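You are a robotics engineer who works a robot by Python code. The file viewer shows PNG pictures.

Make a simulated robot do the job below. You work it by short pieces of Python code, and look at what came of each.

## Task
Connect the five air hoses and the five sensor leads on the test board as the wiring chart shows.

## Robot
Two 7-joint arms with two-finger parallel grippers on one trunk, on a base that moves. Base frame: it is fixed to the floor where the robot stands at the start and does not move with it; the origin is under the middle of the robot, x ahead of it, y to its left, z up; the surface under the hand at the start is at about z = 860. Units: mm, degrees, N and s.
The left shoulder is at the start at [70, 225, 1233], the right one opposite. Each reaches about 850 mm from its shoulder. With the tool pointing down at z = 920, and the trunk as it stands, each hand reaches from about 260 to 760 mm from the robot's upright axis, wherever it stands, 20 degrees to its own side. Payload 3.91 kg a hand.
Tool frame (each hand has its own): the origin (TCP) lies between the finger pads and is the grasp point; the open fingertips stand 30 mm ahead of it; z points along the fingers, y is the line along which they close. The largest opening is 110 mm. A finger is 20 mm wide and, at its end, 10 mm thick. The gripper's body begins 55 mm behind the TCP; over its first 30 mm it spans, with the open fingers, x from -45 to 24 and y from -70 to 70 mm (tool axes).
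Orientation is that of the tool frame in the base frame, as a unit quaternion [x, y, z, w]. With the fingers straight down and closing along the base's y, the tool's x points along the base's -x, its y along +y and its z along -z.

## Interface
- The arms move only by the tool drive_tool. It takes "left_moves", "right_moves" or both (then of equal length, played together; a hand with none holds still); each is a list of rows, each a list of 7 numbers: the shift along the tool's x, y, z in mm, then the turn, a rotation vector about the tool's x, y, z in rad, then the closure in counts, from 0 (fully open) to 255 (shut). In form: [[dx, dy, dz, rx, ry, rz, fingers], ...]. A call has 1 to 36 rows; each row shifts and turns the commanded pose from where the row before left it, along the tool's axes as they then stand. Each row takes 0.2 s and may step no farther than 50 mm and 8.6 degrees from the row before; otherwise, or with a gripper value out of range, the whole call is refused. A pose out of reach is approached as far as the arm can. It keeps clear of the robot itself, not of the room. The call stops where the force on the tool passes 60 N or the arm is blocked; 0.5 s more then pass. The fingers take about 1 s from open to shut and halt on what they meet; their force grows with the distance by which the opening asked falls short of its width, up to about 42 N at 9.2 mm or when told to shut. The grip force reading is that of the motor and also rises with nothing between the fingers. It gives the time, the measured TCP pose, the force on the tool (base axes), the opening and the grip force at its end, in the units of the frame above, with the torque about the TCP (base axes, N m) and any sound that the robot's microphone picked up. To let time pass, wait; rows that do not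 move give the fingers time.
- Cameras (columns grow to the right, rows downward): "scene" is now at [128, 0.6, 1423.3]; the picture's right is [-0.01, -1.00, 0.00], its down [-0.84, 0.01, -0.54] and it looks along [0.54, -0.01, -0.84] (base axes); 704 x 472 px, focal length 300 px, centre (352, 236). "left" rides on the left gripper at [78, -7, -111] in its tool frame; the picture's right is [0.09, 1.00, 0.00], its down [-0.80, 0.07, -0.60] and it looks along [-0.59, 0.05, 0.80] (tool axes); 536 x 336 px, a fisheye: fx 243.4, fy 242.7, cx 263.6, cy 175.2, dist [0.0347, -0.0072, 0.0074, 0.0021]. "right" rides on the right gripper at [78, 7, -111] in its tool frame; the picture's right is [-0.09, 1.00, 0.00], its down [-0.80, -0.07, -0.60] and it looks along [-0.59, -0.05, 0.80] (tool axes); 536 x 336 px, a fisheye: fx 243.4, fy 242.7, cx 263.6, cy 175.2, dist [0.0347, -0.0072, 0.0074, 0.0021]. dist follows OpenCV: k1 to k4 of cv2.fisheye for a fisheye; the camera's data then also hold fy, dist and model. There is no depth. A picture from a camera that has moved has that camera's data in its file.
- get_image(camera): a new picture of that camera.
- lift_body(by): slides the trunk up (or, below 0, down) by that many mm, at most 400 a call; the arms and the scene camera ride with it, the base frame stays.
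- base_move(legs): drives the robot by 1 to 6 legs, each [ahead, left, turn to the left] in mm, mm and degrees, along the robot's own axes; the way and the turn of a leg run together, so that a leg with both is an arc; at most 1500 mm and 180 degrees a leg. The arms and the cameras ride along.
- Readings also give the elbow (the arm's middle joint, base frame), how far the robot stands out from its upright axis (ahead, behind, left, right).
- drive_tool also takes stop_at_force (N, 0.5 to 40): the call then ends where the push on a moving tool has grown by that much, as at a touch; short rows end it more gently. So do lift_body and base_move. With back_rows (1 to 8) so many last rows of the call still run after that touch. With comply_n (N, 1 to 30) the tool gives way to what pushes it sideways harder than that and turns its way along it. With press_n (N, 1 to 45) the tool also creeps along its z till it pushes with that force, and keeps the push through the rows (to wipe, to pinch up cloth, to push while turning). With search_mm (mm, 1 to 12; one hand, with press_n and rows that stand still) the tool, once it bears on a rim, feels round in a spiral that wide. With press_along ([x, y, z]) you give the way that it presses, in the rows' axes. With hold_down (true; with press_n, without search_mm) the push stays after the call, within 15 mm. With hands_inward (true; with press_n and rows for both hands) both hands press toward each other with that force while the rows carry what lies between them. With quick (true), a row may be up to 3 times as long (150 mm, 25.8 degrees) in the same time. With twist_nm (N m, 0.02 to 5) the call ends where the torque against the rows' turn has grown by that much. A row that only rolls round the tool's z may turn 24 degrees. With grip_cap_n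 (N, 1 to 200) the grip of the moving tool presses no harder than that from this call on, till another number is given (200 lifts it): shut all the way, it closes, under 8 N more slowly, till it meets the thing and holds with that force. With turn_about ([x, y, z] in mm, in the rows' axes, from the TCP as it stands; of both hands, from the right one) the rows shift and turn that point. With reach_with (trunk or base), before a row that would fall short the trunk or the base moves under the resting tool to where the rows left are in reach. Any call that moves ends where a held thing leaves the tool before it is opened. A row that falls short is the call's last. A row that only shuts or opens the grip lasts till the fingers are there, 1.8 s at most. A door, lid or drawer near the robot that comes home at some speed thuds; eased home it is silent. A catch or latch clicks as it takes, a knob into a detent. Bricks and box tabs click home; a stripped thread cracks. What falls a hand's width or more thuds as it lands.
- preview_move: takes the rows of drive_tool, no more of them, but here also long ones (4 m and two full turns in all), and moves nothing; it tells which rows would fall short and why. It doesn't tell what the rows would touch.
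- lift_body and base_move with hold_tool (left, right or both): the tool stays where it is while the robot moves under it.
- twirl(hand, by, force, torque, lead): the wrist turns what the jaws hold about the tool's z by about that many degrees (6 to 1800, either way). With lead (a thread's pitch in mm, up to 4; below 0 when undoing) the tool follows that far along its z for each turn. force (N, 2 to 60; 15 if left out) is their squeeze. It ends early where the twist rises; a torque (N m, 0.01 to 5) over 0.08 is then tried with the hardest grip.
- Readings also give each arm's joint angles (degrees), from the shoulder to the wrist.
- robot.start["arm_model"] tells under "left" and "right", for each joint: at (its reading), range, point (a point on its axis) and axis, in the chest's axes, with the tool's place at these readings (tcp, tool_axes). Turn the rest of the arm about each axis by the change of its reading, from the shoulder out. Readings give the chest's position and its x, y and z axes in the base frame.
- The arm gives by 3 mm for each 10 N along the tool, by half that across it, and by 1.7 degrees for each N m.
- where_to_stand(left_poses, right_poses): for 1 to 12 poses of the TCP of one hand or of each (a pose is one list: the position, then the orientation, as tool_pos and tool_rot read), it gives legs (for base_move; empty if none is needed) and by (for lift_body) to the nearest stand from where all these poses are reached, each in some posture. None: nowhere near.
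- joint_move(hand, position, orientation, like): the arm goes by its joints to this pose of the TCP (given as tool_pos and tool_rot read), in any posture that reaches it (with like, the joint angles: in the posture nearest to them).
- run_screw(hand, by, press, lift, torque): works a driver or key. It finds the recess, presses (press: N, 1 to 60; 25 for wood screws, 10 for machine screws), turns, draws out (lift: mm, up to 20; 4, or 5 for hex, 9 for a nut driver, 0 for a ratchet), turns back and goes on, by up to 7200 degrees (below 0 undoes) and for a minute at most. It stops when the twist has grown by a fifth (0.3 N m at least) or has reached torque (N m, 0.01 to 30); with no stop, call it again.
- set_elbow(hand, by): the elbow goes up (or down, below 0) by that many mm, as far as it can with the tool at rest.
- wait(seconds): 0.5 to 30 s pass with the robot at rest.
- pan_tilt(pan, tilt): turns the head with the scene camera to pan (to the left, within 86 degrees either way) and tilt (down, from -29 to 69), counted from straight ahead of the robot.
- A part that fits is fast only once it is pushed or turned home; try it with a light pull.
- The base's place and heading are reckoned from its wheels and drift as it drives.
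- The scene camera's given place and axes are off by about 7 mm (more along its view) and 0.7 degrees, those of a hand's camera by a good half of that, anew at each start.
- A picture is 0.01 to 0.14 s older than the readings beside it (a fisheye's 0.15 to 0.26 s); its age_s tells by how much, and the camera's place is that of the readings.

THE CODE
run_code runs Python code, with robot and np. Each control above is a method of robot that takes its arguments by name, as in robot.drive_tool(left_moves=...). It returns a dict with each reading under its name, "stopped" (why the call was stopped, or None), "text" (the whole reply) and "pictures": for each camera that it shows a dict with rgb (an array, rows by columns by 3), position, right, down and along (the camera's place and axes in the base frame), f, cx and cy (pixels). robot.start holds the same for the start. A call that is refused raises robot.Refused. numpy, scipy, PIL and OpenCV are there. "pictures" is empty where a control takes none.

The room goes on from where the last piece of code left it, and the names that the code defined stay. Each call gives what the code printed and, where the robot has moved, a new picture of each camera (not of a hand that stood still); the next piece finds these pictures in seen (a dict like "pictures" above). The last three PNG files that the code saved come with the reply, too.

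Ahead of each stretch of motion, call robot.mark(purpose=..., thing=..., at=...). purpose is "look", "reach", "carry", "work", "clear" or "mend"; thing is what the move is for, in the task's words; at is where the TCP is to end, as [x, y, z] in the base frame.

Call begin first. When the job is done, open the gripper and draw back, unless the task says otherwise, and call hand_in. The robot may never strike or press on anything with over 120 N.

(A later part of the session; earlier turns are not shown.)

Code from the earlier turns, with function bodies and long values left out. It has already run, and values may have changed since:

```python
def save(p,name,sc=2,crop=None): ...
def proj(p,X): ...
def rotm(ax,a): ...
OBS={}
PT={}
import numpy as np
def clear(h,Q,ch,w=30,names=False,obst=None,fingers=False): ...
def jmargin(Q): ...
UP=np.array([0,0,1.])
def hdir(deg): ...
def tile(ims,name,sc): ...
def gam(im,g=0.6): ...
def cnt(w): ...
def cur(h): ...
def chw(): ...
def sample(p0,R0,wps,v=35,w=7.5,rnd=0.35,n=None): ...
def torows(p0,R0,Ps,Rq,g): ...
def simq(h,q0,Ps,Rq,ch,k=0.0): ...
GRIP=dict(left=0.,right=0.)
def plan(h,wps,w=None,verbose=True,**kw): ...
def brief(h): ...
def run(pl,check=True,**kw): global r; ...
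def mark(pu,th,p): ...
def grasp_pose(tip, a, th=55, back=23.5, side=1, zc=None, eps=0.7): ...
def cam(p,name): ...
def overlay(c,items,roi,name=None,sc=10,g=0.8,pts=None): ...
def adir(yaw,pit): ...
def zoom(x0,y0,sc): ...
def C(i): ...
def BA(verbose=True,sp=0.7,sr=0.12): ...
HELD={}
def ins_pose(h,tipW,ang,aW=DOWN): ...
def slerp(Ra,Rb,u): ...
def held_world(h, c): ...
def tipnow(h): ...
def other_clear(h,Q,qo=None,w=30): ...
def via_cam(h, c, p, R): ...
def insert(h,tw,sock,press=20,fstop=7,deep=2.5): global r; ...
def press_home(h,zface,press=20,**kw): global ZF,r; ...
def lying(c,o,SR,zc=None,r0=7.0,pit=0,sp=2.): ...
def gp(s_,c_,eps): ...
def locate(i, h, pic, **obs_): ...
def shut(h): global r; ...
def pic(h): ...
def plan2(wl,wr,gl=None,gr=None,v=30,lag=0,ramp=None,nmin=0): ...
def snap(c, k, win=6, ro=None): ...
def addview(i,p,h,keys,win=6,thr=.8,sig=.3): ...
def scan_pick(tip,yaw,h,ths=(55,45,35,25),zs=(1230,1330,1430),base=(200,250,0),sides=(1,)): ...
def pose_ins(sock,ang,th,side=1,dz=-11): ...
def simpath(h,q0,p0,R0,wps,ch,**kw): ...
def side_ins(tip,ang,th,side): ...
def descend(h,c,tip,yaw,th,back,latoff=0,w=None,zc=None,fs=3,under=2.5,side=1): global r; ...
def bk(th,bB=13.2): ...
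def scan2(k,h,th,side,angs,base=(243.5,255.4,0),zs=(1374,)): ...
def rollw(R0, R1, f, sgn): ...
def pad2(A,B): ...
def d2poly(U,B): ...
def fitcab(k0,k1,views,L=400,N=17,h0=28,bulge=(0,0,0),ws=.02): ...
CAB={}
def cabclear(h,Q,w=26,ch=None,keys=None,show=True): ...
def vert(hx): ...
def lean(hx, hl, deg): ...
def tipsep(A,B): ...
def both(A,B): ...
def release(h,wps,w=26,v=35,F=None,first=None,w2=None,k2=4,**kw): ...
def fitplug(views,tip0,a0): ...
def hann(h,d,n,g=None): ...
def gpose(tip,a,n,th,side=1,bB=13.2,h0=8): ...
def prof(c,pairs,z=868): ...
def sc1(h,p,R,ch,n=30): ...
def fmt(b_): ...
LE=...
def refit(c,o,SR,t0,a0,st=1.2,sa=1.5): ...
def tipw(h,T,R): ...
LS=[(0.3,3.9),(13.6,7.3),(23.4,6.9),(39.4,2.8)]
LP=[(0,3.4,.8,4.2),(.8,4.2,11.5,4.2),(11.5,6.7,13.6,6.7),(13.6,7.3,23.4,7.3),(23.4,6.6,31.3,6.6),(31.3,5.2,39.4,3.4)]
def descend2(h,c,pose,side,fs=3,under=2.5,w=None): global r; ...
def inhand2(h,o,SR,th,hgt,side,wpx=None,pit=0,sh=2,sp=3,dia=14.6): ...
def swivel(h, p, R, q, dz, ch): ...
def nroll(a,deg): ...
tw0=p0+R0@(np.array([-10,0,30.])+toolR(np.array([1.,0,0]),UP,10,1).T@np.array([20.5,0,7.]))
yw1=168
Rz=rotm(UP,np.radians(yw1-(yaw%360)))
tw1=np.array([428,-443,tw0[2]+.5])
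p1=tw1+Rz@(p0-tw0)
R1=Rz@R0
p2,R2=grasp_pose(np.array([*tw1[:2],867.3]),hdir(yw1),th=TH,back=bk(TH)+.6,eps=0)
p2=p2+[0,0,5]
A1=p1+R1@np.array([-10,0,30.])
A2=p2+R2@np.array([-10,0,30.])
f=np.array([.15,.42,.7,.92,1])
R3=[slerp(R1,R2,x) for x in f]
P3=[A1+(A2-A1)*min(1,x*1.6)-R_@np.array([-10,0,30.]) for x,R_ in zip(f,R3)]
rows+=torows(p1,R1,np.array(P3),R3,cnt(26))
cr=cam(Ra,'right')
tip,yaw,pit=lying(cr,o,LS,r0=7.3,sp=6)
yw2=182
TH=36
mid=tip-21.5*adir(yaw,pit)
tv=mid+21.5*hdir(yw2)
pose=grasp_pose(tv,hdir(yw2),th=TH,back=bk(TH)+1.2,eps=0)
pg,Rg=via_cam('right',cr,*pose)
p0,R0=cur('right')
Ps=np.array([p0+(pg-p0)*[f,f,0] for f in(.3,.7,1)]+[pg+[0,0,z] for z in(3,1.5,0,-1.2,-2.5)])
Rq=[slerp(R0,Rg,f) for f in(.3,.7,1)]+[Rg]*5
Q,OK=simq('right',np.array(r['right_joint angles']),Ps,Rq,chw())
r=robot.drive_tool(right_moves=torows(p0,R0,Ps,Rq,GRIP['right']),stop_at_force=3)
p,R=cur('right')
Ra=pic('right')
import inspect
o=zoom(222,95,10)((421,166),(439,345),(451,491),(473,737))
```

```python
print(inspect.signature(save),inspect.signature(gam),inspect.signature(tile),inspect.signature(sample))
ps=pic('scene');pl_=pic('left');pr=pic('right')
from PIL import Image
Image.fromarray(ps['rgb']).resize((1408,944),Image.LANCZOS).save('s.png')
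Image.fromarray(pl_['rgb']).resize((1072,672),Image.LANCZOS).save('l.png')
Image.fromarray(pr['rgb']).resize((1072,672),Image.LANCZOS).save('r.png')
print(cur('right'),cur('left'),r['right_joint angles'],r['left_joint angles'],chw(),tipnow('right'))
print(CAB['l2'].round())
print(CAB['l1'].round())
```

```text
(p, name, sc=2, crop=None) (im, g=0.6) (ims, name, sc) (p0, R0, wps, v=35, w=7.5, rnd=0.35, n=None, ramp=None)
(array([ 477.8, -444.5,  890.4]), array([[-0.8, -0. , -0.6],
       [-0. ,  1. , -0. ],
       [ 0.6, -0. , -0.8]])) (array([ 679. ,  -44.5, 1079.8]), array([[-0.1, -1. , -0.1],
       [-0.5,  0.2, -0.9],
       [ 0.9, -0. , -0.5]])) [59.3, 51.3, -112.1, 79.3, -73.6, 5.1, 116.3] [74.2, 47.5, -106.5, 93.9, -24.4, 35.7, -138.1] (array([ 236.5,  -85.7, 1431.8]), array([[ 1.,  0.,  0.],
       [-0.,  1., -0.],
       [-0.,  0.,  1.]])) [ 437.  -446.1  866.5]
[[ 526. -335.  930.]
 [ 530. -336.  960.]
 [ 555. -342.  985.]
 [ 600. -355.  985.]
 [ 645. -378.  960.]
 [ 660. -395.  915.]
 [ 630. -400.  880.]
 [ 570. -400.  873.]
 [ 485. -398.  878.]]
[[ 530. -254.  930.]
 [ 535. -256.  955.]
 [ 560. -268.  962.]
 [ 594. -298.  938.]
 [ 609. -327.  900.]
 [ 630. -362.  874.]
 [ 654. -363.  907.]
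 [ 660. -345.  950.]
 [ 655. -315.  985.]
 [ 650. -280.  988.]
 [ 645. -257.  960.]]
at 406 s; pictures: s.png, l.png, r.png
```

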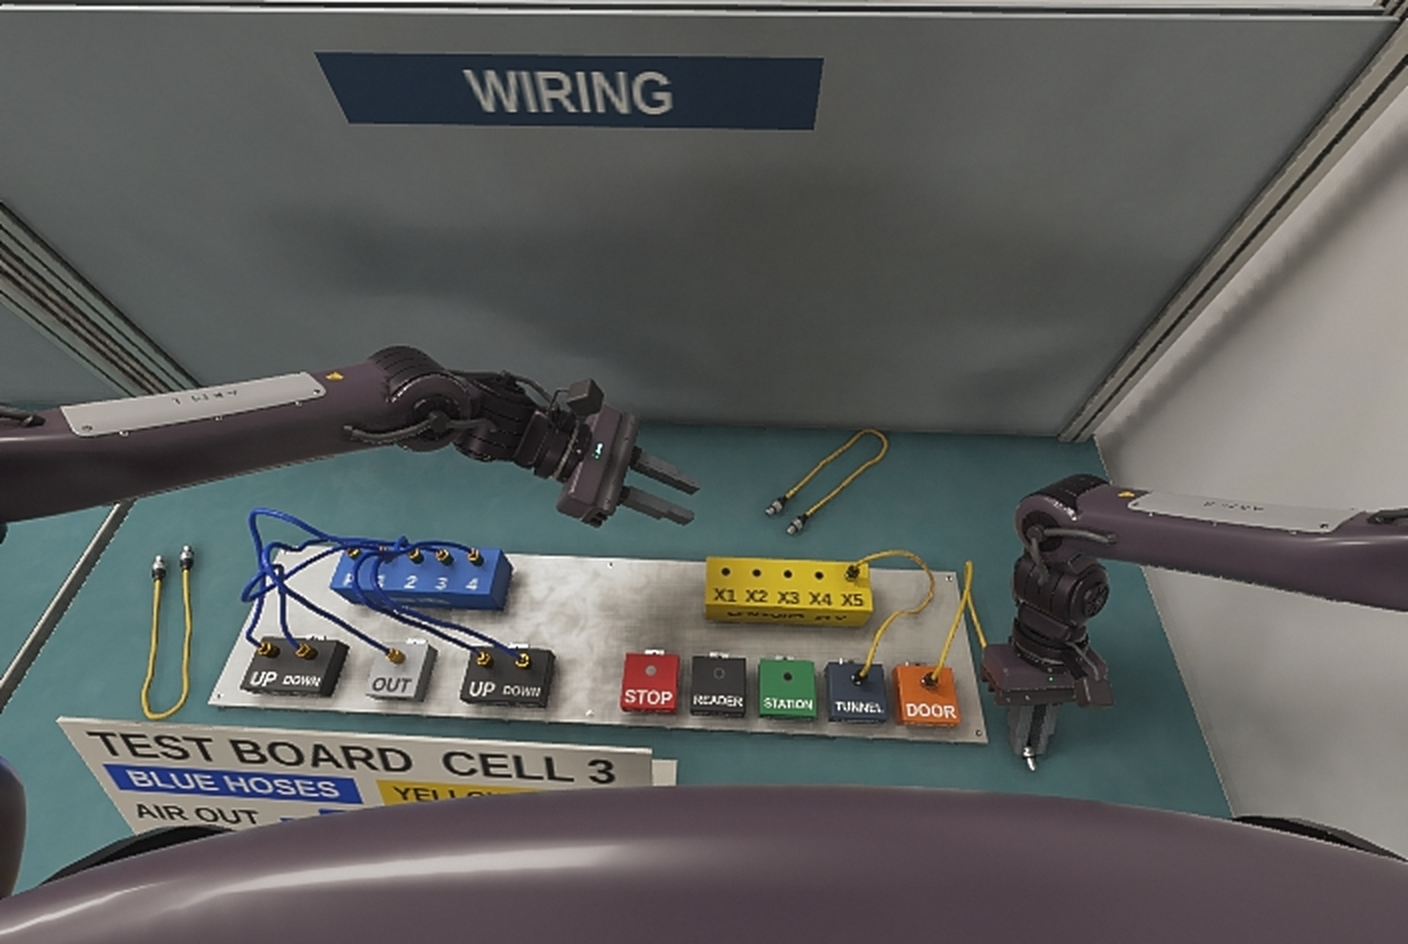

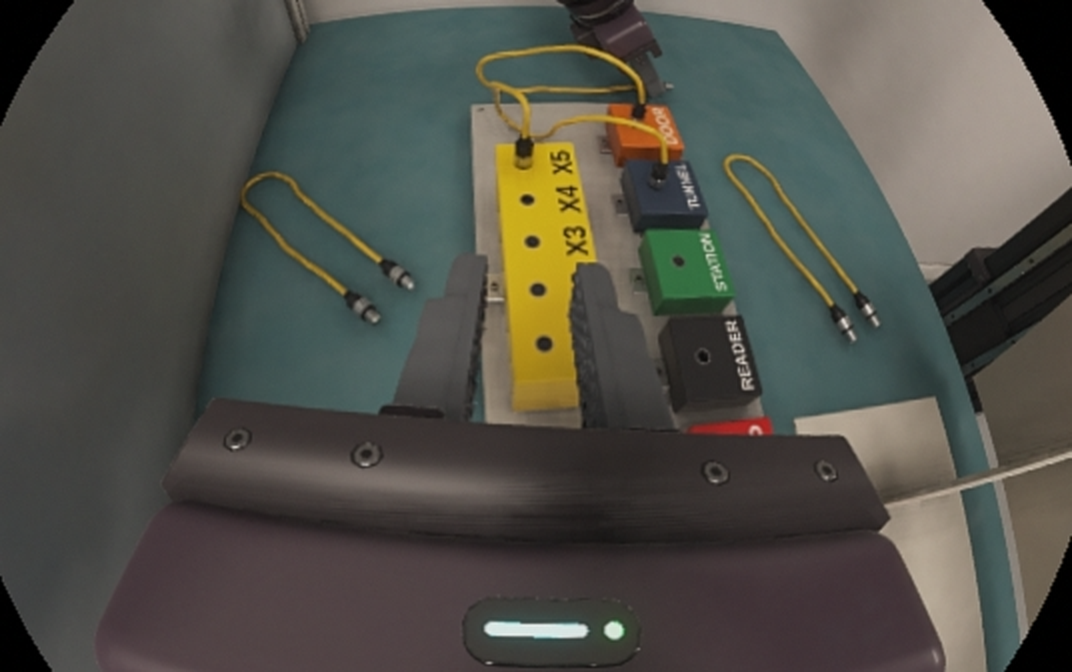

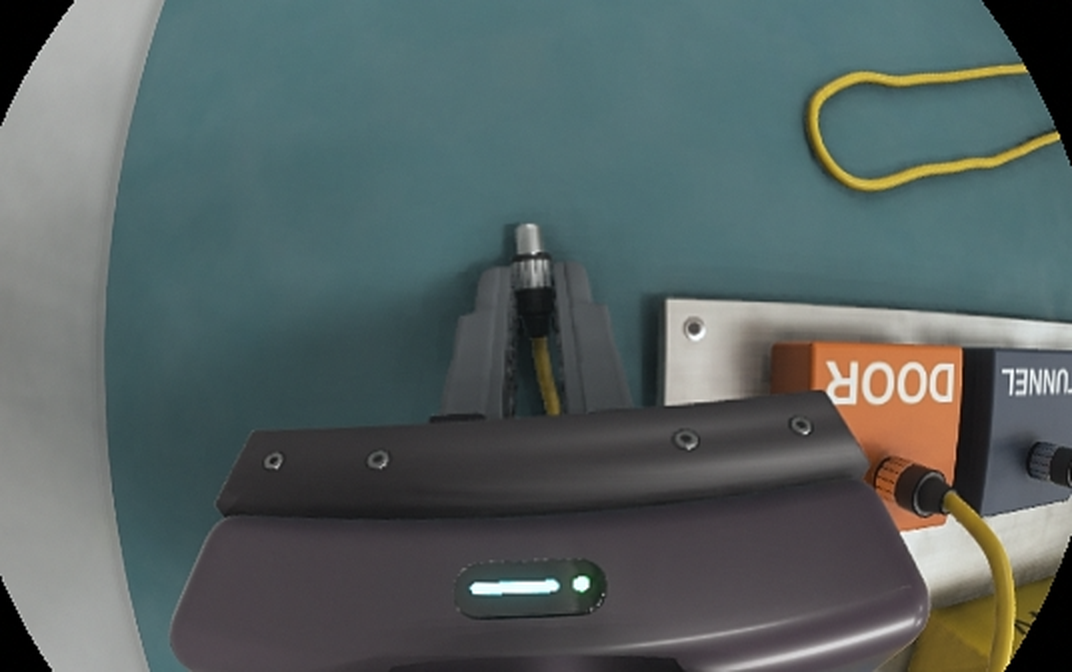

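```python
p0,R0=cur('right')
for ang in (310,318,326):
    pE,RE=ins_pose('right',PT['X3']+[0,0,10],ang)
    W=[tipw('right',(442,-448,905),R0),
       tipw('right',(520,-450,975),rollw(R0,RE,.2,-1)),
       tipw('right',(620,-400,1020),rollw(R0,RE,.5,-1)),
       tipw('right',(675,-290,1030),rollw(R0,RE,.85,-1)),
       tipw('right',(660,-200,995),RE),(pE,RE)]
    pl=plan('right',W,v=30)
    cabclear('right',pl['Q'],13,keys=['l1','l2']);print(other_clear('right',pl['Q']).min())
    print(np.round(pl['Q'][::3]).astype(int))
```

```text
plan 25 rows ok True clear 25 sens@0 jm 1 qend [  75   26 -120   62  -52   56    1]
  cables {'l1': (11, 24, 62), 'l2': (21, 1, 34)}
105.0350722282333
[[  61   52 -112   81  -75    5  117]
 [  69   55 -110   83  -83   12  101]
 [  82   50 -120   77  -83   26   77]
 [  87   43 -124   69  -83   39   54]
 [  90   35 -130   61  -82   52   33]
 [  90   33 -130   62  -76   58   19]
 [  90   29 -130   61  -69   65    6]
 [  82   31 -120   67  -57   58    1]
 [  75   26 -120   62  -52   56    1]]
plan 25 rows ok True clear 25 sens@0 jm 1 qend [  77   18 -128   55  -53   64   -5]
  cables {'l1': (18, 24, 62), 'l2': (21, 1, 34)}
94.5809099427563
[[  61   52 -112   81  -75    5  117]
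 [  69   55 -110   83  -83   12  100]
 [  83   48 -122   77  -83   27   76]
 [  88   40 -128   68  -83   41   52]
 [  91   30 -136   59  -83   56   29]
 [  92   26 -137   58  -77   64   13]
 [  92   21 -140   56  -69   74    0]
 [  85   23 -129   61  -59   66   -6]
 [  77   18 -128   55  -53   64   -5]]
plan 26 rows ok False clear 25 sens@0 jm 0 qend [  78   10 -136   47  -56   72  -14]
  cables {'l1': (28, 25, 62), 'l2': (20, 1, 34)}
83.86621577082627
[[  61   52 -112   81  -75    5  117]
 [  69   54 -110   83  -83   11  101]
 [  83   47 -123   77  -83   27   77]
 [  88   38 -130   69  -83   40   53]
 [  91   26 -141   58  -83   58   28]
 [  92   21 -144   56  -78   67   11]
 [  91   15 -146   51  -77   77   -8]
 [  88   14 -140   54  -64   75  -13]
 [  80   11 -136   49  -57   72  -14]]
at 406 s; pictures: none, as the robot has not moved
```

```python
print([j['range'] for j in robot.start['arm_model']['right']['joints']] if 'joints' in robot.start['arm_model']['right'] else robot.start['arm_model']['right'])
ang=317
pE,RE=ins_pose('right',PT['X3']+[0,0,10],ang)
for fs in [(.15,.45,.85),(.1,.35,.75),(.3,.6,.9)]:
    W=[tipw('right',(446,-448,900),R0),
       tipw('right',(520,-445,960),rollw(R0,RE,fs[0],-1)),
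       tipw('right',(605,-385,1010),rollw(R0,RE,fs[1],-1)),
       tipw('right',(665,-280,1020),rollw(R0,RE,fs[2],-1)),
       tipw('right',(657,-200,985),RE),(pE,RE)]
    pl=plan('right',W,v=30)
    cabclear('right',pl['Q'],13,keys=['l1','l2']);print(other_clear('right',pl['Q']).min())
    print(np.round(pl['Q'][::3]).astype(int))
    print(robot.preview_move(right_moves=pl['rows'])['text'])
```

```text
{'at': [140.33, 24.3, -89.87, 119.7, -83.64, 49.97, -171.59], 'range': [[-66.0, 170.0], [-23.0, 147.0], [-147.0, 147.0], [2.0, 144.0], [-84.0, 84.0], [-115.0, 115.0], [-172.0, 172.0]], 'point': [[66.6, -156.4, 0.2], [66.6, -226.4, 0.1], [118.8, -263.5, 63.4], [245.8, -331.9, 217.3], [240.9, -46.3, 212.7], [298.0, -37.8, 164.7], [298.2, -37.7, 109.7]], 'axis': [[0.0, -1.0, -0.0011], [0.7715, 0.0007, -0.6363], [0.5799, -0.4124, 0.7026], [-0.772, -0.0027, 0.6356], [0.6326, 0.0932, 0.7688], [-0.1464, 0.9892, 0.0006], [0.0047, 0.0013, -1.0]], 'slides': [False, False, False, False, False, False, False], 'tcp': [298.8, -37.6, -25.3], 'tool_axes': [[-1.0, -0.0001, -0.0047], [-0.0001, 1.0, 0.0013], [0.0047, 0.0013, -1.0]]}
plan 25 rows ok True clear 25 sens@0 jm 1 qend [  77   19 -126   55  -54   62   -6]
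  cables {'l1': (17, 24, 62), 'l2': (17, 2, 32)}
95.90458042707921
[[  61   52 -112   81  -75    5  117]
 [  70   52 -111   79  -83   13  100]
 [  81   46 -119   75  -83   27   78]
 [  86   39 -125   68  -83   39   56]
 [  88   33 -128   64  -81   49   37]
 [  89   30 -129   63  -77   56   19]
 [  90   24 -134   59  -71   67    3]
 [  84   24 -127   61  -60   64   -5]
 [  77   19 -126   55  -54   62   -6]]
every row is in reach
plan 26 rows ok True clear 25 sens@0 jm 1 qend [  78   19 -128   57  -50   63   -2]
  cables {'l1': (17, 25, 62), 'l2': (16, 3, 32)}
95.90458042707913
[[  61   52 -112   81  -75    5  117]
 [  71   52 -112   80  -83   13  105]
 [  82   44 -121   74  -83   27   87]
 [  88   34 -128   66  -83   42   64]
 [  89   31 -129   64  -80   49   46]
 [  90   26 -131   61  -76   58   28]
 [  89   22 -134   58  -69   67   13]
 [  86   24 -129   62  -59   64    3]
 [  79   21 -128   59  -51   63   -2]]
every row is in reach
plan 25 rows ok True clear 25 sens@0 jm 1 qend [  75   19 -123   53  -60   61  -10]
  cables {'l1': (17, 24, 62), 'l2': (19, 3, 32)}
95.90458042707935
[[  61   52 -112   81  -75    5  117]
 [  67   55 -111   82  -80   11   99]
 [  73   52 -113   77  -83   21   74]
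 [  81   47 -119   73  -83   32   52]
 [  86   39 -126   67  -83   46   29]
 [  88   33 -128   63  -81   55   10]
 [  88   27 -131   58  -75   65   -6]
 [  82   24 -124   59  -66   63  -10]
 [  75   19 -123   53  -60   61  -10]]
every row is in reach
at 406 s; pictures: scene
```

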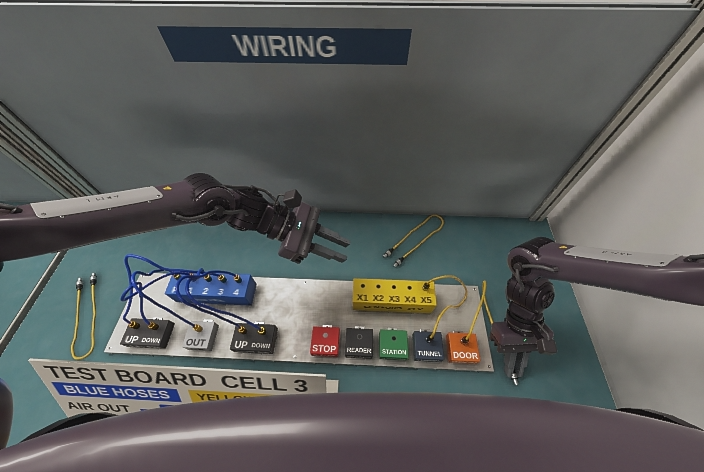

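```python
fs=(.25,.58,.9)
W=[tipw('right',(442,-449,900),R0),
   tipw('right',(515,-445,965),rollw(R0,RE,fs[0],-1)),
   tipw('right',(605,-385,1012),rollw(R0,RE,fs[1],-1)),
   tipw('right',(665,-280,1022),rollw(R0,RE,fs[2],-1)),
   tipw('right',(657,-200,988),RE),(pE,RE)]
pl=plan('right',W,v=27)
cabclear('right',pl['Q'],13,keys=['l1','l2'])
mark('carry','DOOR lead to X3',pE)
print(run(pl))
print(tipnow('right'),r['right_width'])
pr=pic('right');pl_=pic('left')
Image.fromarray(pl_['rgb']).resize((1072,672),Image.LANCZOS).save('l.png')
Image.fromarray(pr['rgb']).resize((1072,672),Image.LANCZOS).save('r.png')
```

```text
plan 26 rows ok True clear 24 sens@0 jm 1 qend [  75   19 -123   53  -59   61  -10]
  cables {'l1': (17, 25, 62), 'l2': (20, 3, 32)}
right t 412.6 stop None pos [ 665.9 -196.6  982.7] F [0.6, -0.1, -0.3] w 12.6 gf 42.2 q [  77   20 -125   57  -55   61   -6] elb [575.6, -399.3, 1354.1] chest z 1430.7 {}
  err [-0.4  0.3 -0.9] rot [-0.4  0.1 -0.2]
True
[ 649.2 -181.4  941.2] 12.6
at 413 s; pictures: scene, right, l.png, r.png
```

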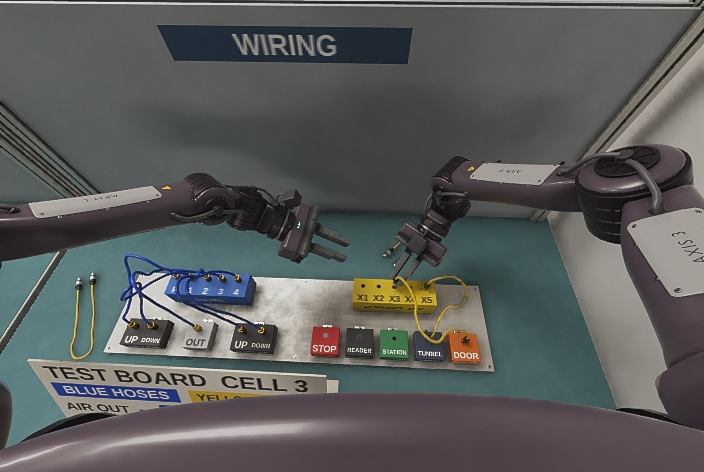

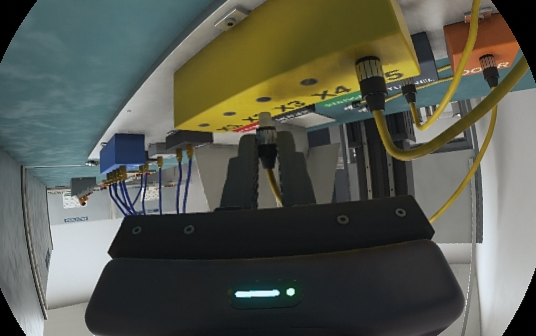

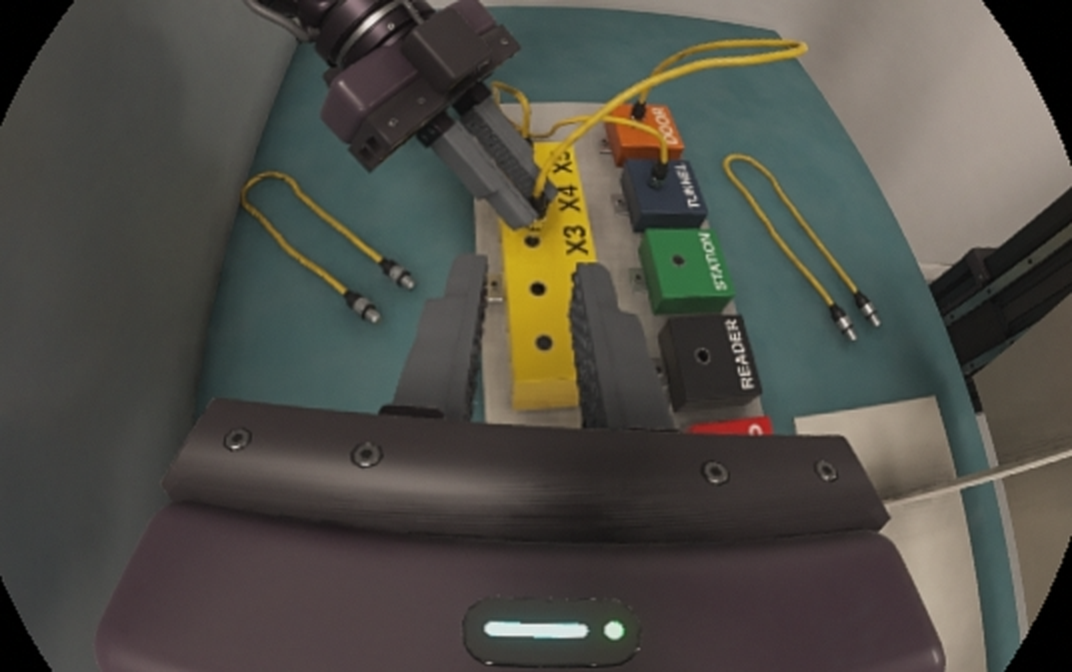

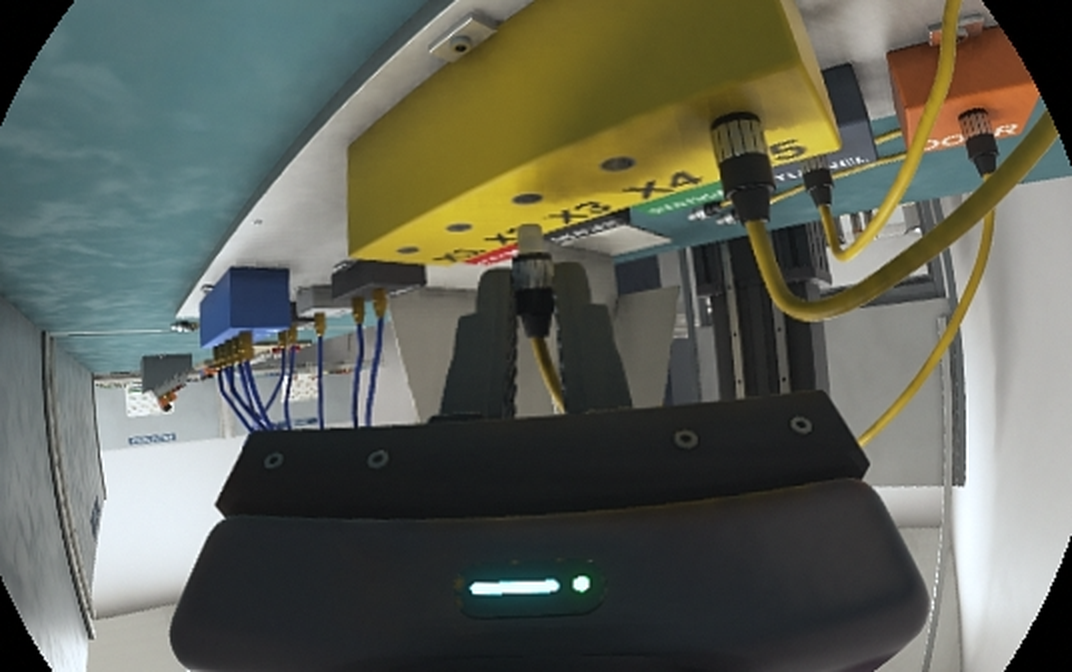

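```python
addview('Rb',pr,'right',['X1','X2','X3','X4'],win=6)
addview('Lb',pl_,'left',['X1','X2','X3','STATION','READER'],win=6)
BA(False,sp=1.5,sr=.25)
for i in('Rb','Lb'):
    c=C(i);print(i,[(k,np.round(np.array(OBS[(i,k)][:2])-proj(c,PT[k]),1).tolist()) for k in PT if (i,k) in OBS])
t,a=held_world('right',C('Rb'));print(t,a,PT['X3'])
overlay(C('Rb'),[(t,a,LP)],(190,65,330,175),name='o1.png',sc=8,pts=[PT[k] for k in('X1','X2','X3','X4')])
overlay(C('Lb'),[(t,a,LP)],(235,80,300,150),name='o2.png',sc=12,pts=[PT[k] for k in('X1','X2','X3','X4')])
```

```text
Rb X1 [0.4, 0.2] q14.3; X2 [0.6, 0.1] q26.2; X3 [1.5, -0.2] q9.9; X4 [1.7, -0.3] q12.8
Lb X1 [0.0, -0.4] q78.7; X2 [0.1, -0.2] q124.6; X3 [-0.2, 0.0] q10.2; STATION [-0.3, -0.3] q17.0; READER [-0.3, -0.3] q8.6
Rb [('X1', [-0.1, 0.0]), ('X2', [-0.1, 0.0]), ('X3', [0.2, -0.0]), ('X4', [-0.0, -0.0])]
Lb [('X1', [0.0, -0.1]), ('X2', [0.2, -0.0]), ('X3', [-0.1, 0.1]), ('READER', [-0.0, 0.0]), ('STATION', [-0.0, -0.1])]
[ 650.7 -181.5  942. ] [-0. -0. -1.] [ 649.6 -181.5  932.1]
at 413 s; pictures: o1.png, o2.png
```

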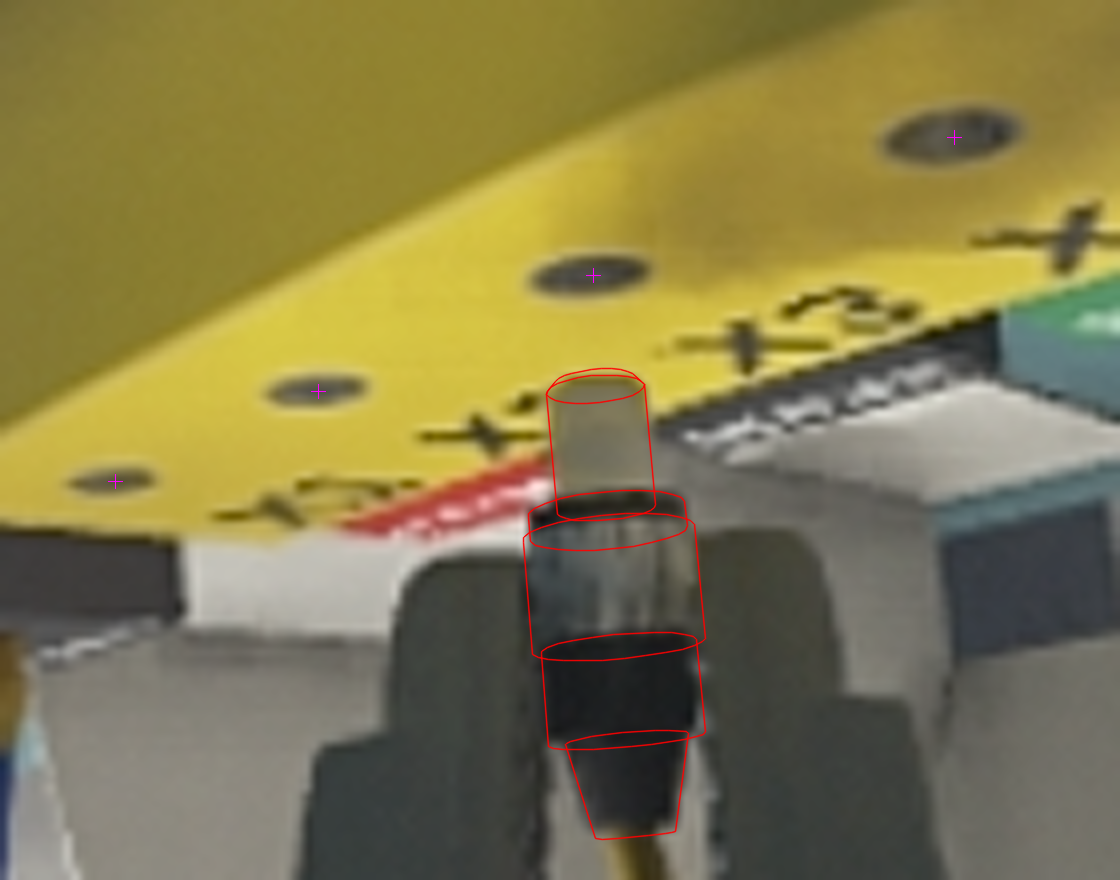

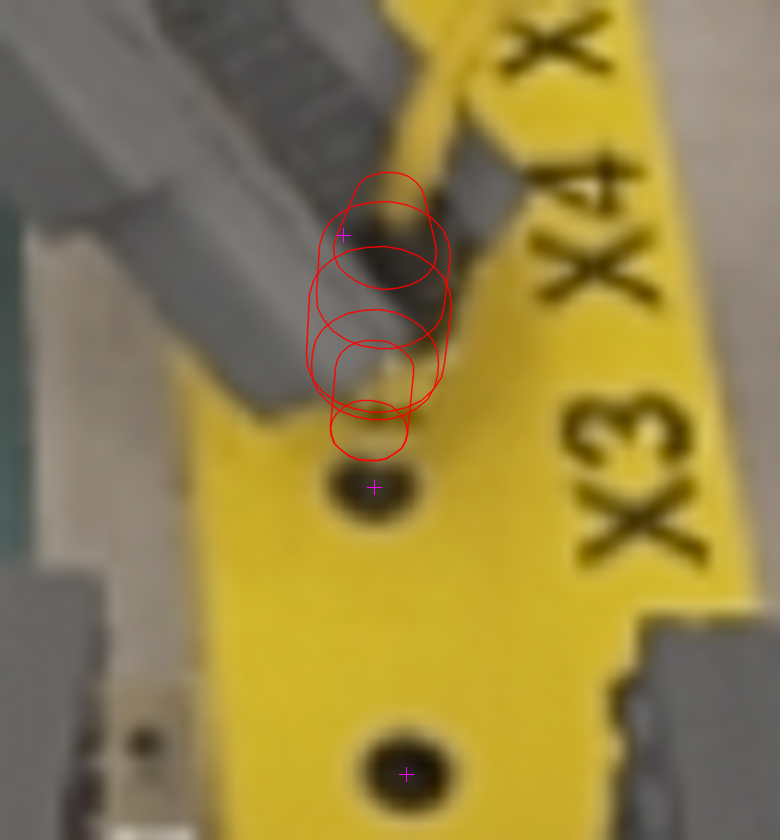

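```python
t2=t-1.6*hdir(317)
overlay(C('Lb'),[],(250,92,285,128),name='o1.png',sc=22,pts=[PT['X3']])
overlay(C('Lb'),[(t2,a,LP)],(250,92,285,128),name='o2.png',sc=22,pts=[PT['X3']])
overlay(C('Rb'),[(t2,a,LP)],(235,90,300,175),name='o3.png',sc=10,pts=[PT['X3']])
```

```text
at 413 s; pictures: o1.png, o2.png, o3.png
```

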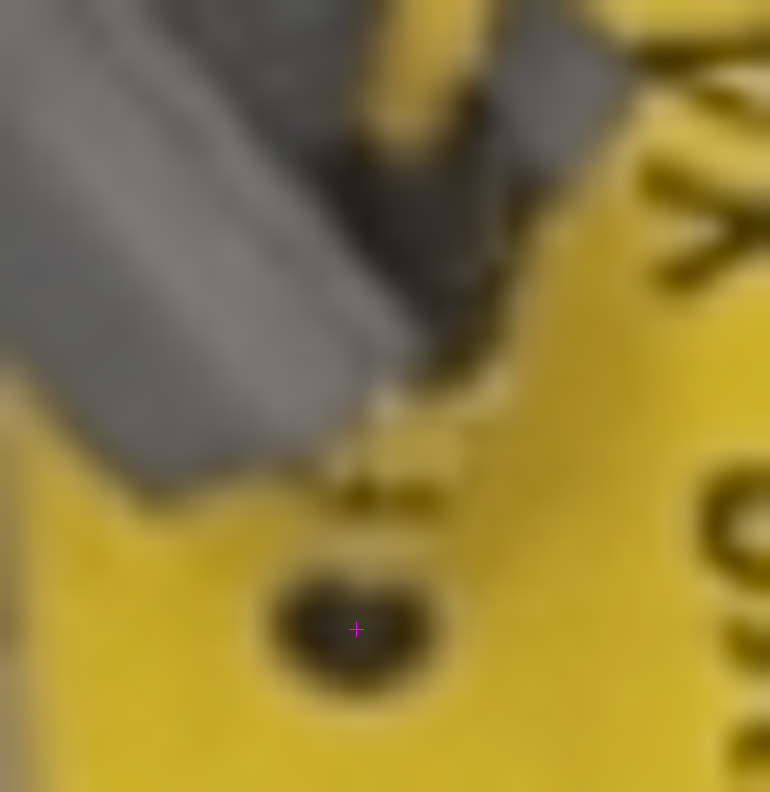

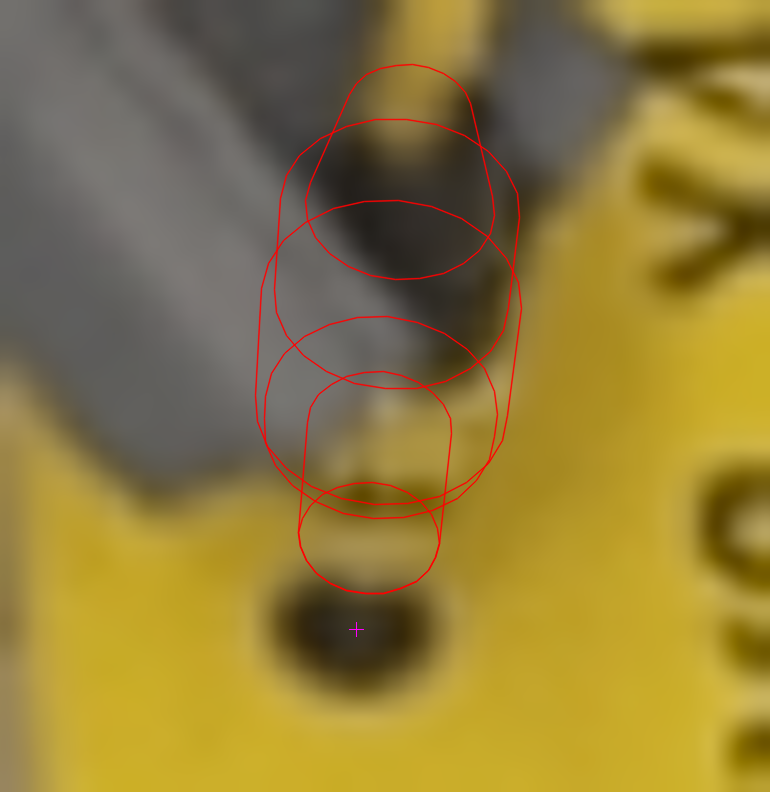

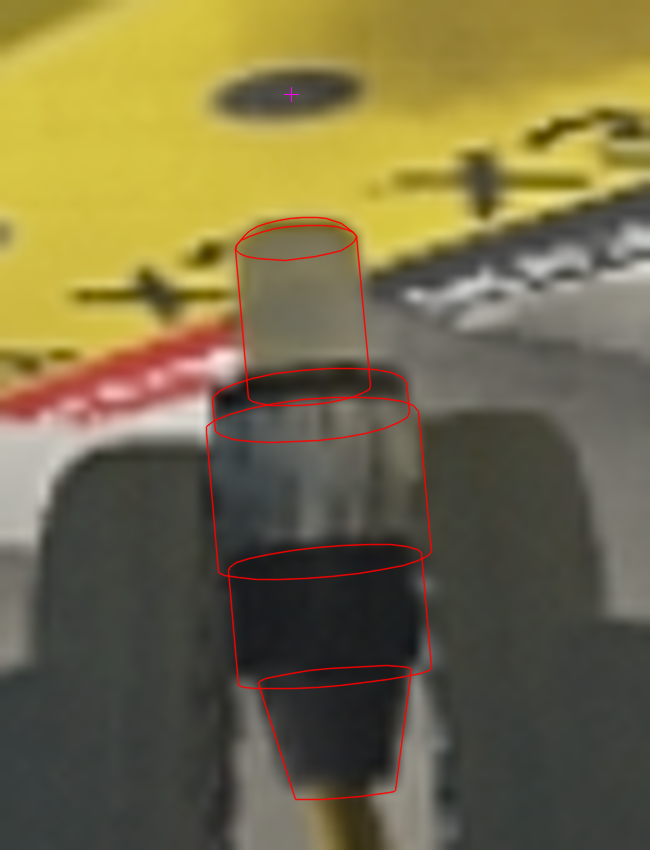

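```python
tw=t-1.3*hdir(317);print(tw,PT['X3'])
mark('work','DOOR lead plug into X3',cur('right')[0]+[0,0,-22])
print(insert('right',tw,PT['X3']))
```

```text
[ 649.8 -180.7  942. ] [ 649.6 -181.5  932.1]
depth 6.7 [0.8, 0.7, -2.8] None stopped in row 12 (r
pressed depth 11.6 [-1.7, -1.2, 16.9] HEARD snap None
True
at 417 s; pictures: scene, right
```

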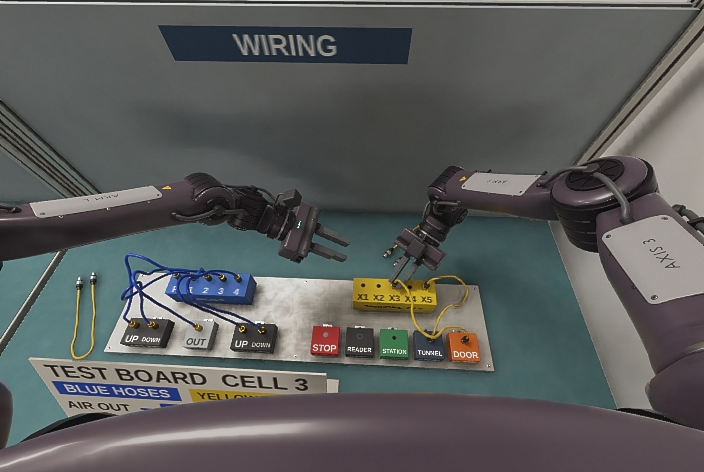

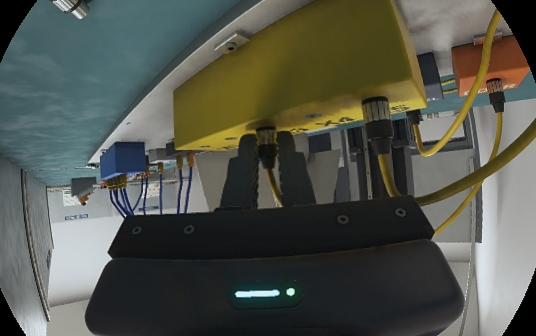

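```python
ps=pic('scene');pl_=pic('left');pr=pic('right')
Image.fromarray(ps['rgb'][230:400,300:540]).resize((1440,1020),Image.LANCZOS).save('s.png')
Image.fromarray(pl_['rgb']).resize((1072,672),Image.LANCZOS).save('l.png')
print(LE)
```

```text
{'Aa': ((np.float64(247.3891010203029), np.float64(-323.58470398484127)), np.float64(130.18430289668476)), 'Ab': ((np.float64(216.34541882992056), np.float64(-348.3884398665236)), np.float64(130.80887612181738)), 'Ba': ((np.float64(361.3063229932155), np.float64(-101.6560939554924)), np.float64(107.73139254920427)), 'Bb': ((np.float64(321.8175348844655), np.float64(-112.2769511525824)), np.float64(108.05362934085566)), 'Ca': ((769.8, -170.4), 132.5), 'Cb': ((740, -196.5), 132.5), 'Da': ((886, 348), -90), 'Db': ((927, 347), -90), 'Ea': ((712, 671), 21), 'Eb': ((728, 638), 21)}
at 417 s; pictures: s.png, l.png
```

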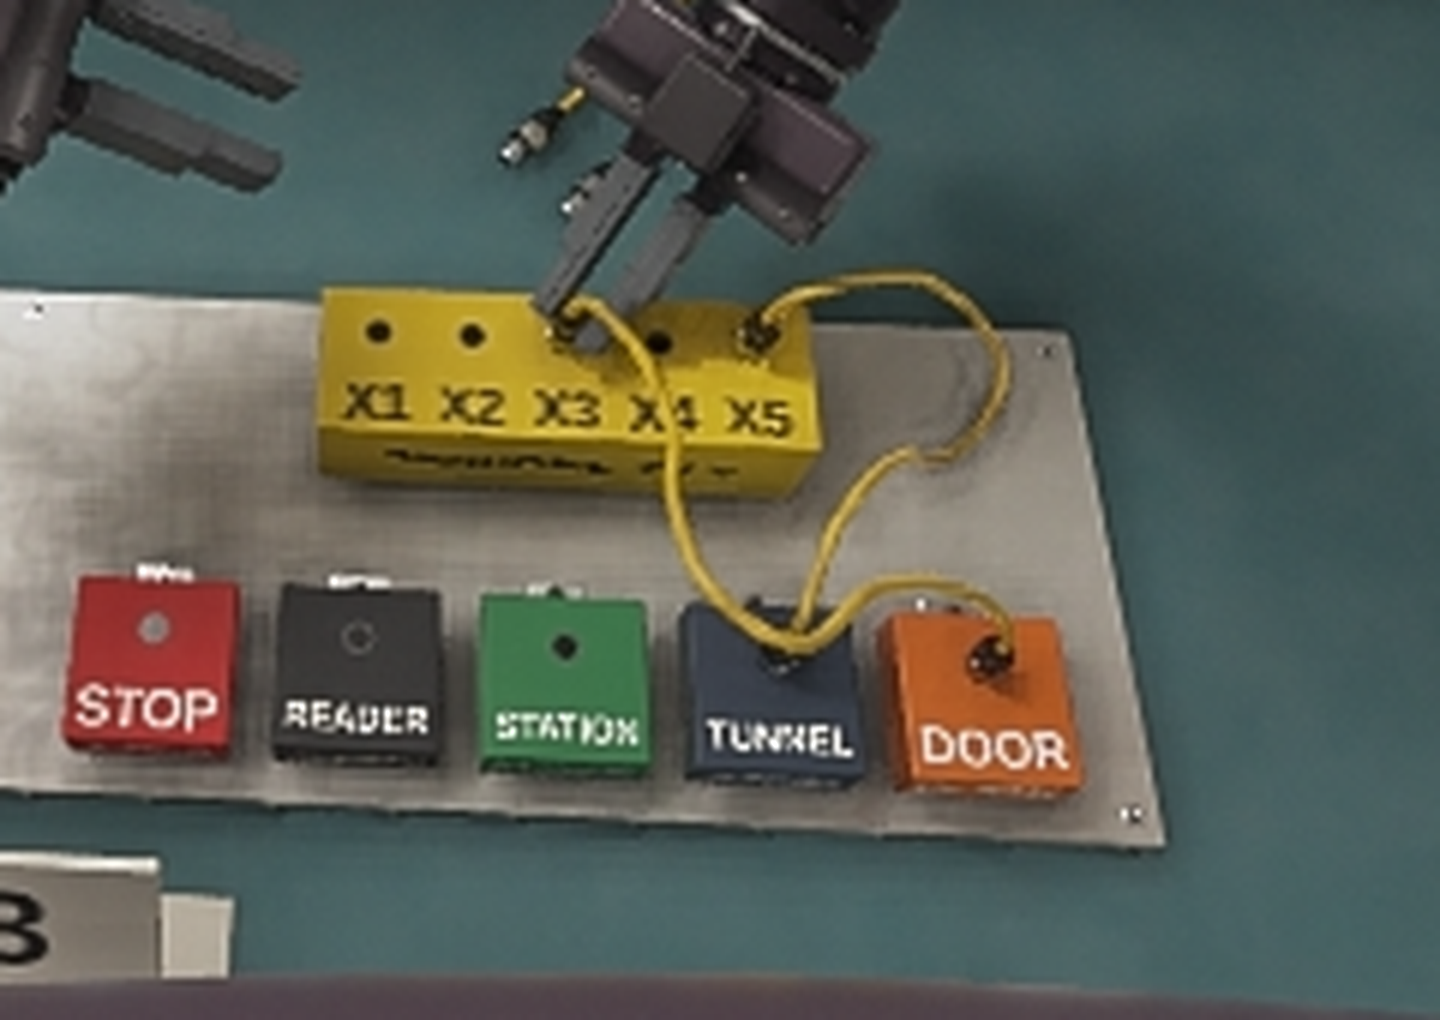

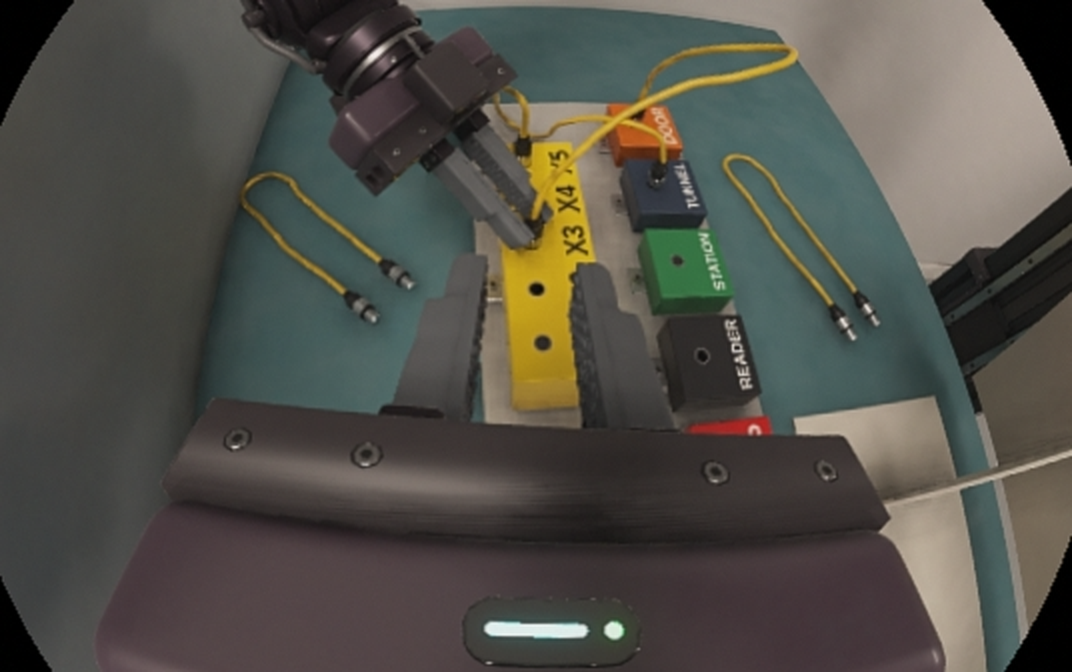

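```python
Bs=zoom(300,230,6)((565,320),(580,302),(615,322),(655,375),(675,440),(672,500),(695,570),(740,620),(790,648),(825,635),(860,595),(910,580),(965,592),(1000,615),(1008,640),(995,655))
Bl=zoom(0,0,2)((535,222),(545,190),(580,152),(620,118),(660,95),(705,80),(750,74),(785,62),(795,52),(770,47),(720,48),(680,55),(652,72),(642,100))
CAB['l2']=fitcab('X3','DOOR',[(cam(ps,'scene'),Bs),(cam(pl_,'left'),Bl)],L=440,N=21,bulge=(-80,0,-50))
base=(227.3,-82.6,-0.3)
for h,th,side,angs in[('right',36,1,range(300,361,10)),('right',55,1,range(290,371,10)),('right',36,-1,range(300,371,10)),('left',55,1,range(0,61,10)),('left',36,1,range(0,61,10)),('left',36,-1,range(0,61,10))]:
    scan2('X4',h,th,side,angs,base=base,zs=(1431,))
```

```text
X3 DOOR cost 23.2 L 439 [[650, -181, 960], [630, -187, 998], [597, -198, 1027], [559, -197, 1052], [518, -194, 1069], [494, -223, 1064], [517, -254, 1041], [522, -287, 1013], [515, -312, 994], [529, -320, 970], [526, -334, 930]]
X4 right th 36 side 1 h 300  [49ybox/24 [65, 33, -107, 57, -59, 52, -7]]
X4 right th 36 side 1 h 310  [48ybox/17 [74, 25, -130, 55, -43, 66, 0]]
X4 right th 36 side 1 h 320  [51ybox/9 [73, 13, -137, 40, -56, 76, -18]]
X4 right th 36 side 1 h 330  [56ybox/5 [55, 8, -141, 11, 67, 107, 88]]
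X4 right th 36 side 1 h 340  [60ybox/2 [54, 3, -145, 4, 56, 113, 73]]
X4 right th 55 side 1 h 290  [66ybox/35 [68, 46, -105, 84, -48, 22, 17]]
X4 right th 55 side 1 h 300  [67ybox/29 [70, 41, -106, 78, -54, 26, 7]]
X4 right th 55 side 1 h 310  [67ybox/24 [79, 33, -122, 74, -48, 36, 5]]
X4 right th 55 side 1 h 320  [68ybox/25 [78, 27, -121, 68, -57, 38, -7]]
X4 right th 55 side 1 h 330  [70ybox/19 [78, 21, -121, 61, -65, 39, -20]]
X4 right th 55 side 1 h 340  [72ybox/12 [77, 15, -122, 53, -72, 40, -33]]
X4 right th 55 side 1 h 350  [75ybox/12 [79, 8, -131, 50, -72, 45, -40]]
X4 right th 55 side 1 h 360  [77ybox/8 [80, 2, -138, 48, -71, 49, -46]]
X4 right th 55 side 1 h 370  [72ybox/2 [76, -3, -136, 39, -82, 44, -62]]
X4 right th 36 side -1 h 300  [41ybox/6 [79, 32, -141, 67, -9, 61, -149]]
X4 right th 36 side -1 h 310  [41ybox/5 [79, 25, -142, 60, -18, 68, -160]]
X4 right th 36 side -1 h 320  [45ybox/7 [69, 7, -139, 29, -70, 81, 148]]
X4 right th 36 side -1 h 330  [52ybox/6 [54, 8, -140, 10, 67, 108, -92]]
X4 right th 36 side -1 h 340  [58ybox/2 [53, 3, -145, 4, 56, 113, -107]]
X4 left th 55 side 1 h 30  [46self/2 [77, -20, -145, 39, -25, 60, 31]]
X4 left th 55 side 1 h 40  [46self/8 [69, -15, -115, 33, -60, 40, 5]]
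X4 left th 55 side 1 h 50  [66ybox/18 [70, -4, -110, 49, -52, 30, 19]]
X4 left th 55 side 1 h 60  [66ybox/25 [65, 3, -100, 58, -53, 17, 25]]
X4 left th 36 side 1 h 40  [25self/2 [61, -21, -140, 12, -29, 80, 25]]
X4 left th 36 side 1 h 50  [43ybox/15 [65, -8, -119, 34, -41, 59, 19]]
X4 left th 36 side 1 h 60  [36ybox/26 [67, 4, -116, 53, -27, 45, 35]]
X4 left th 36 side -1 h 40  [27ybox/5 [65, -15, -141, 25, -8, 75, -137]]
X4 left th 36 side -1 h 50  [26ybox/10 [71, -5, -136, 43, -3, 60, -129]]
X4 left th 36 side -1 h 60  [26ybox/20 [70, 3, -127, 55, -12, 47, -133]]
at 417 s; pictures: none, as the robot has not moved
```

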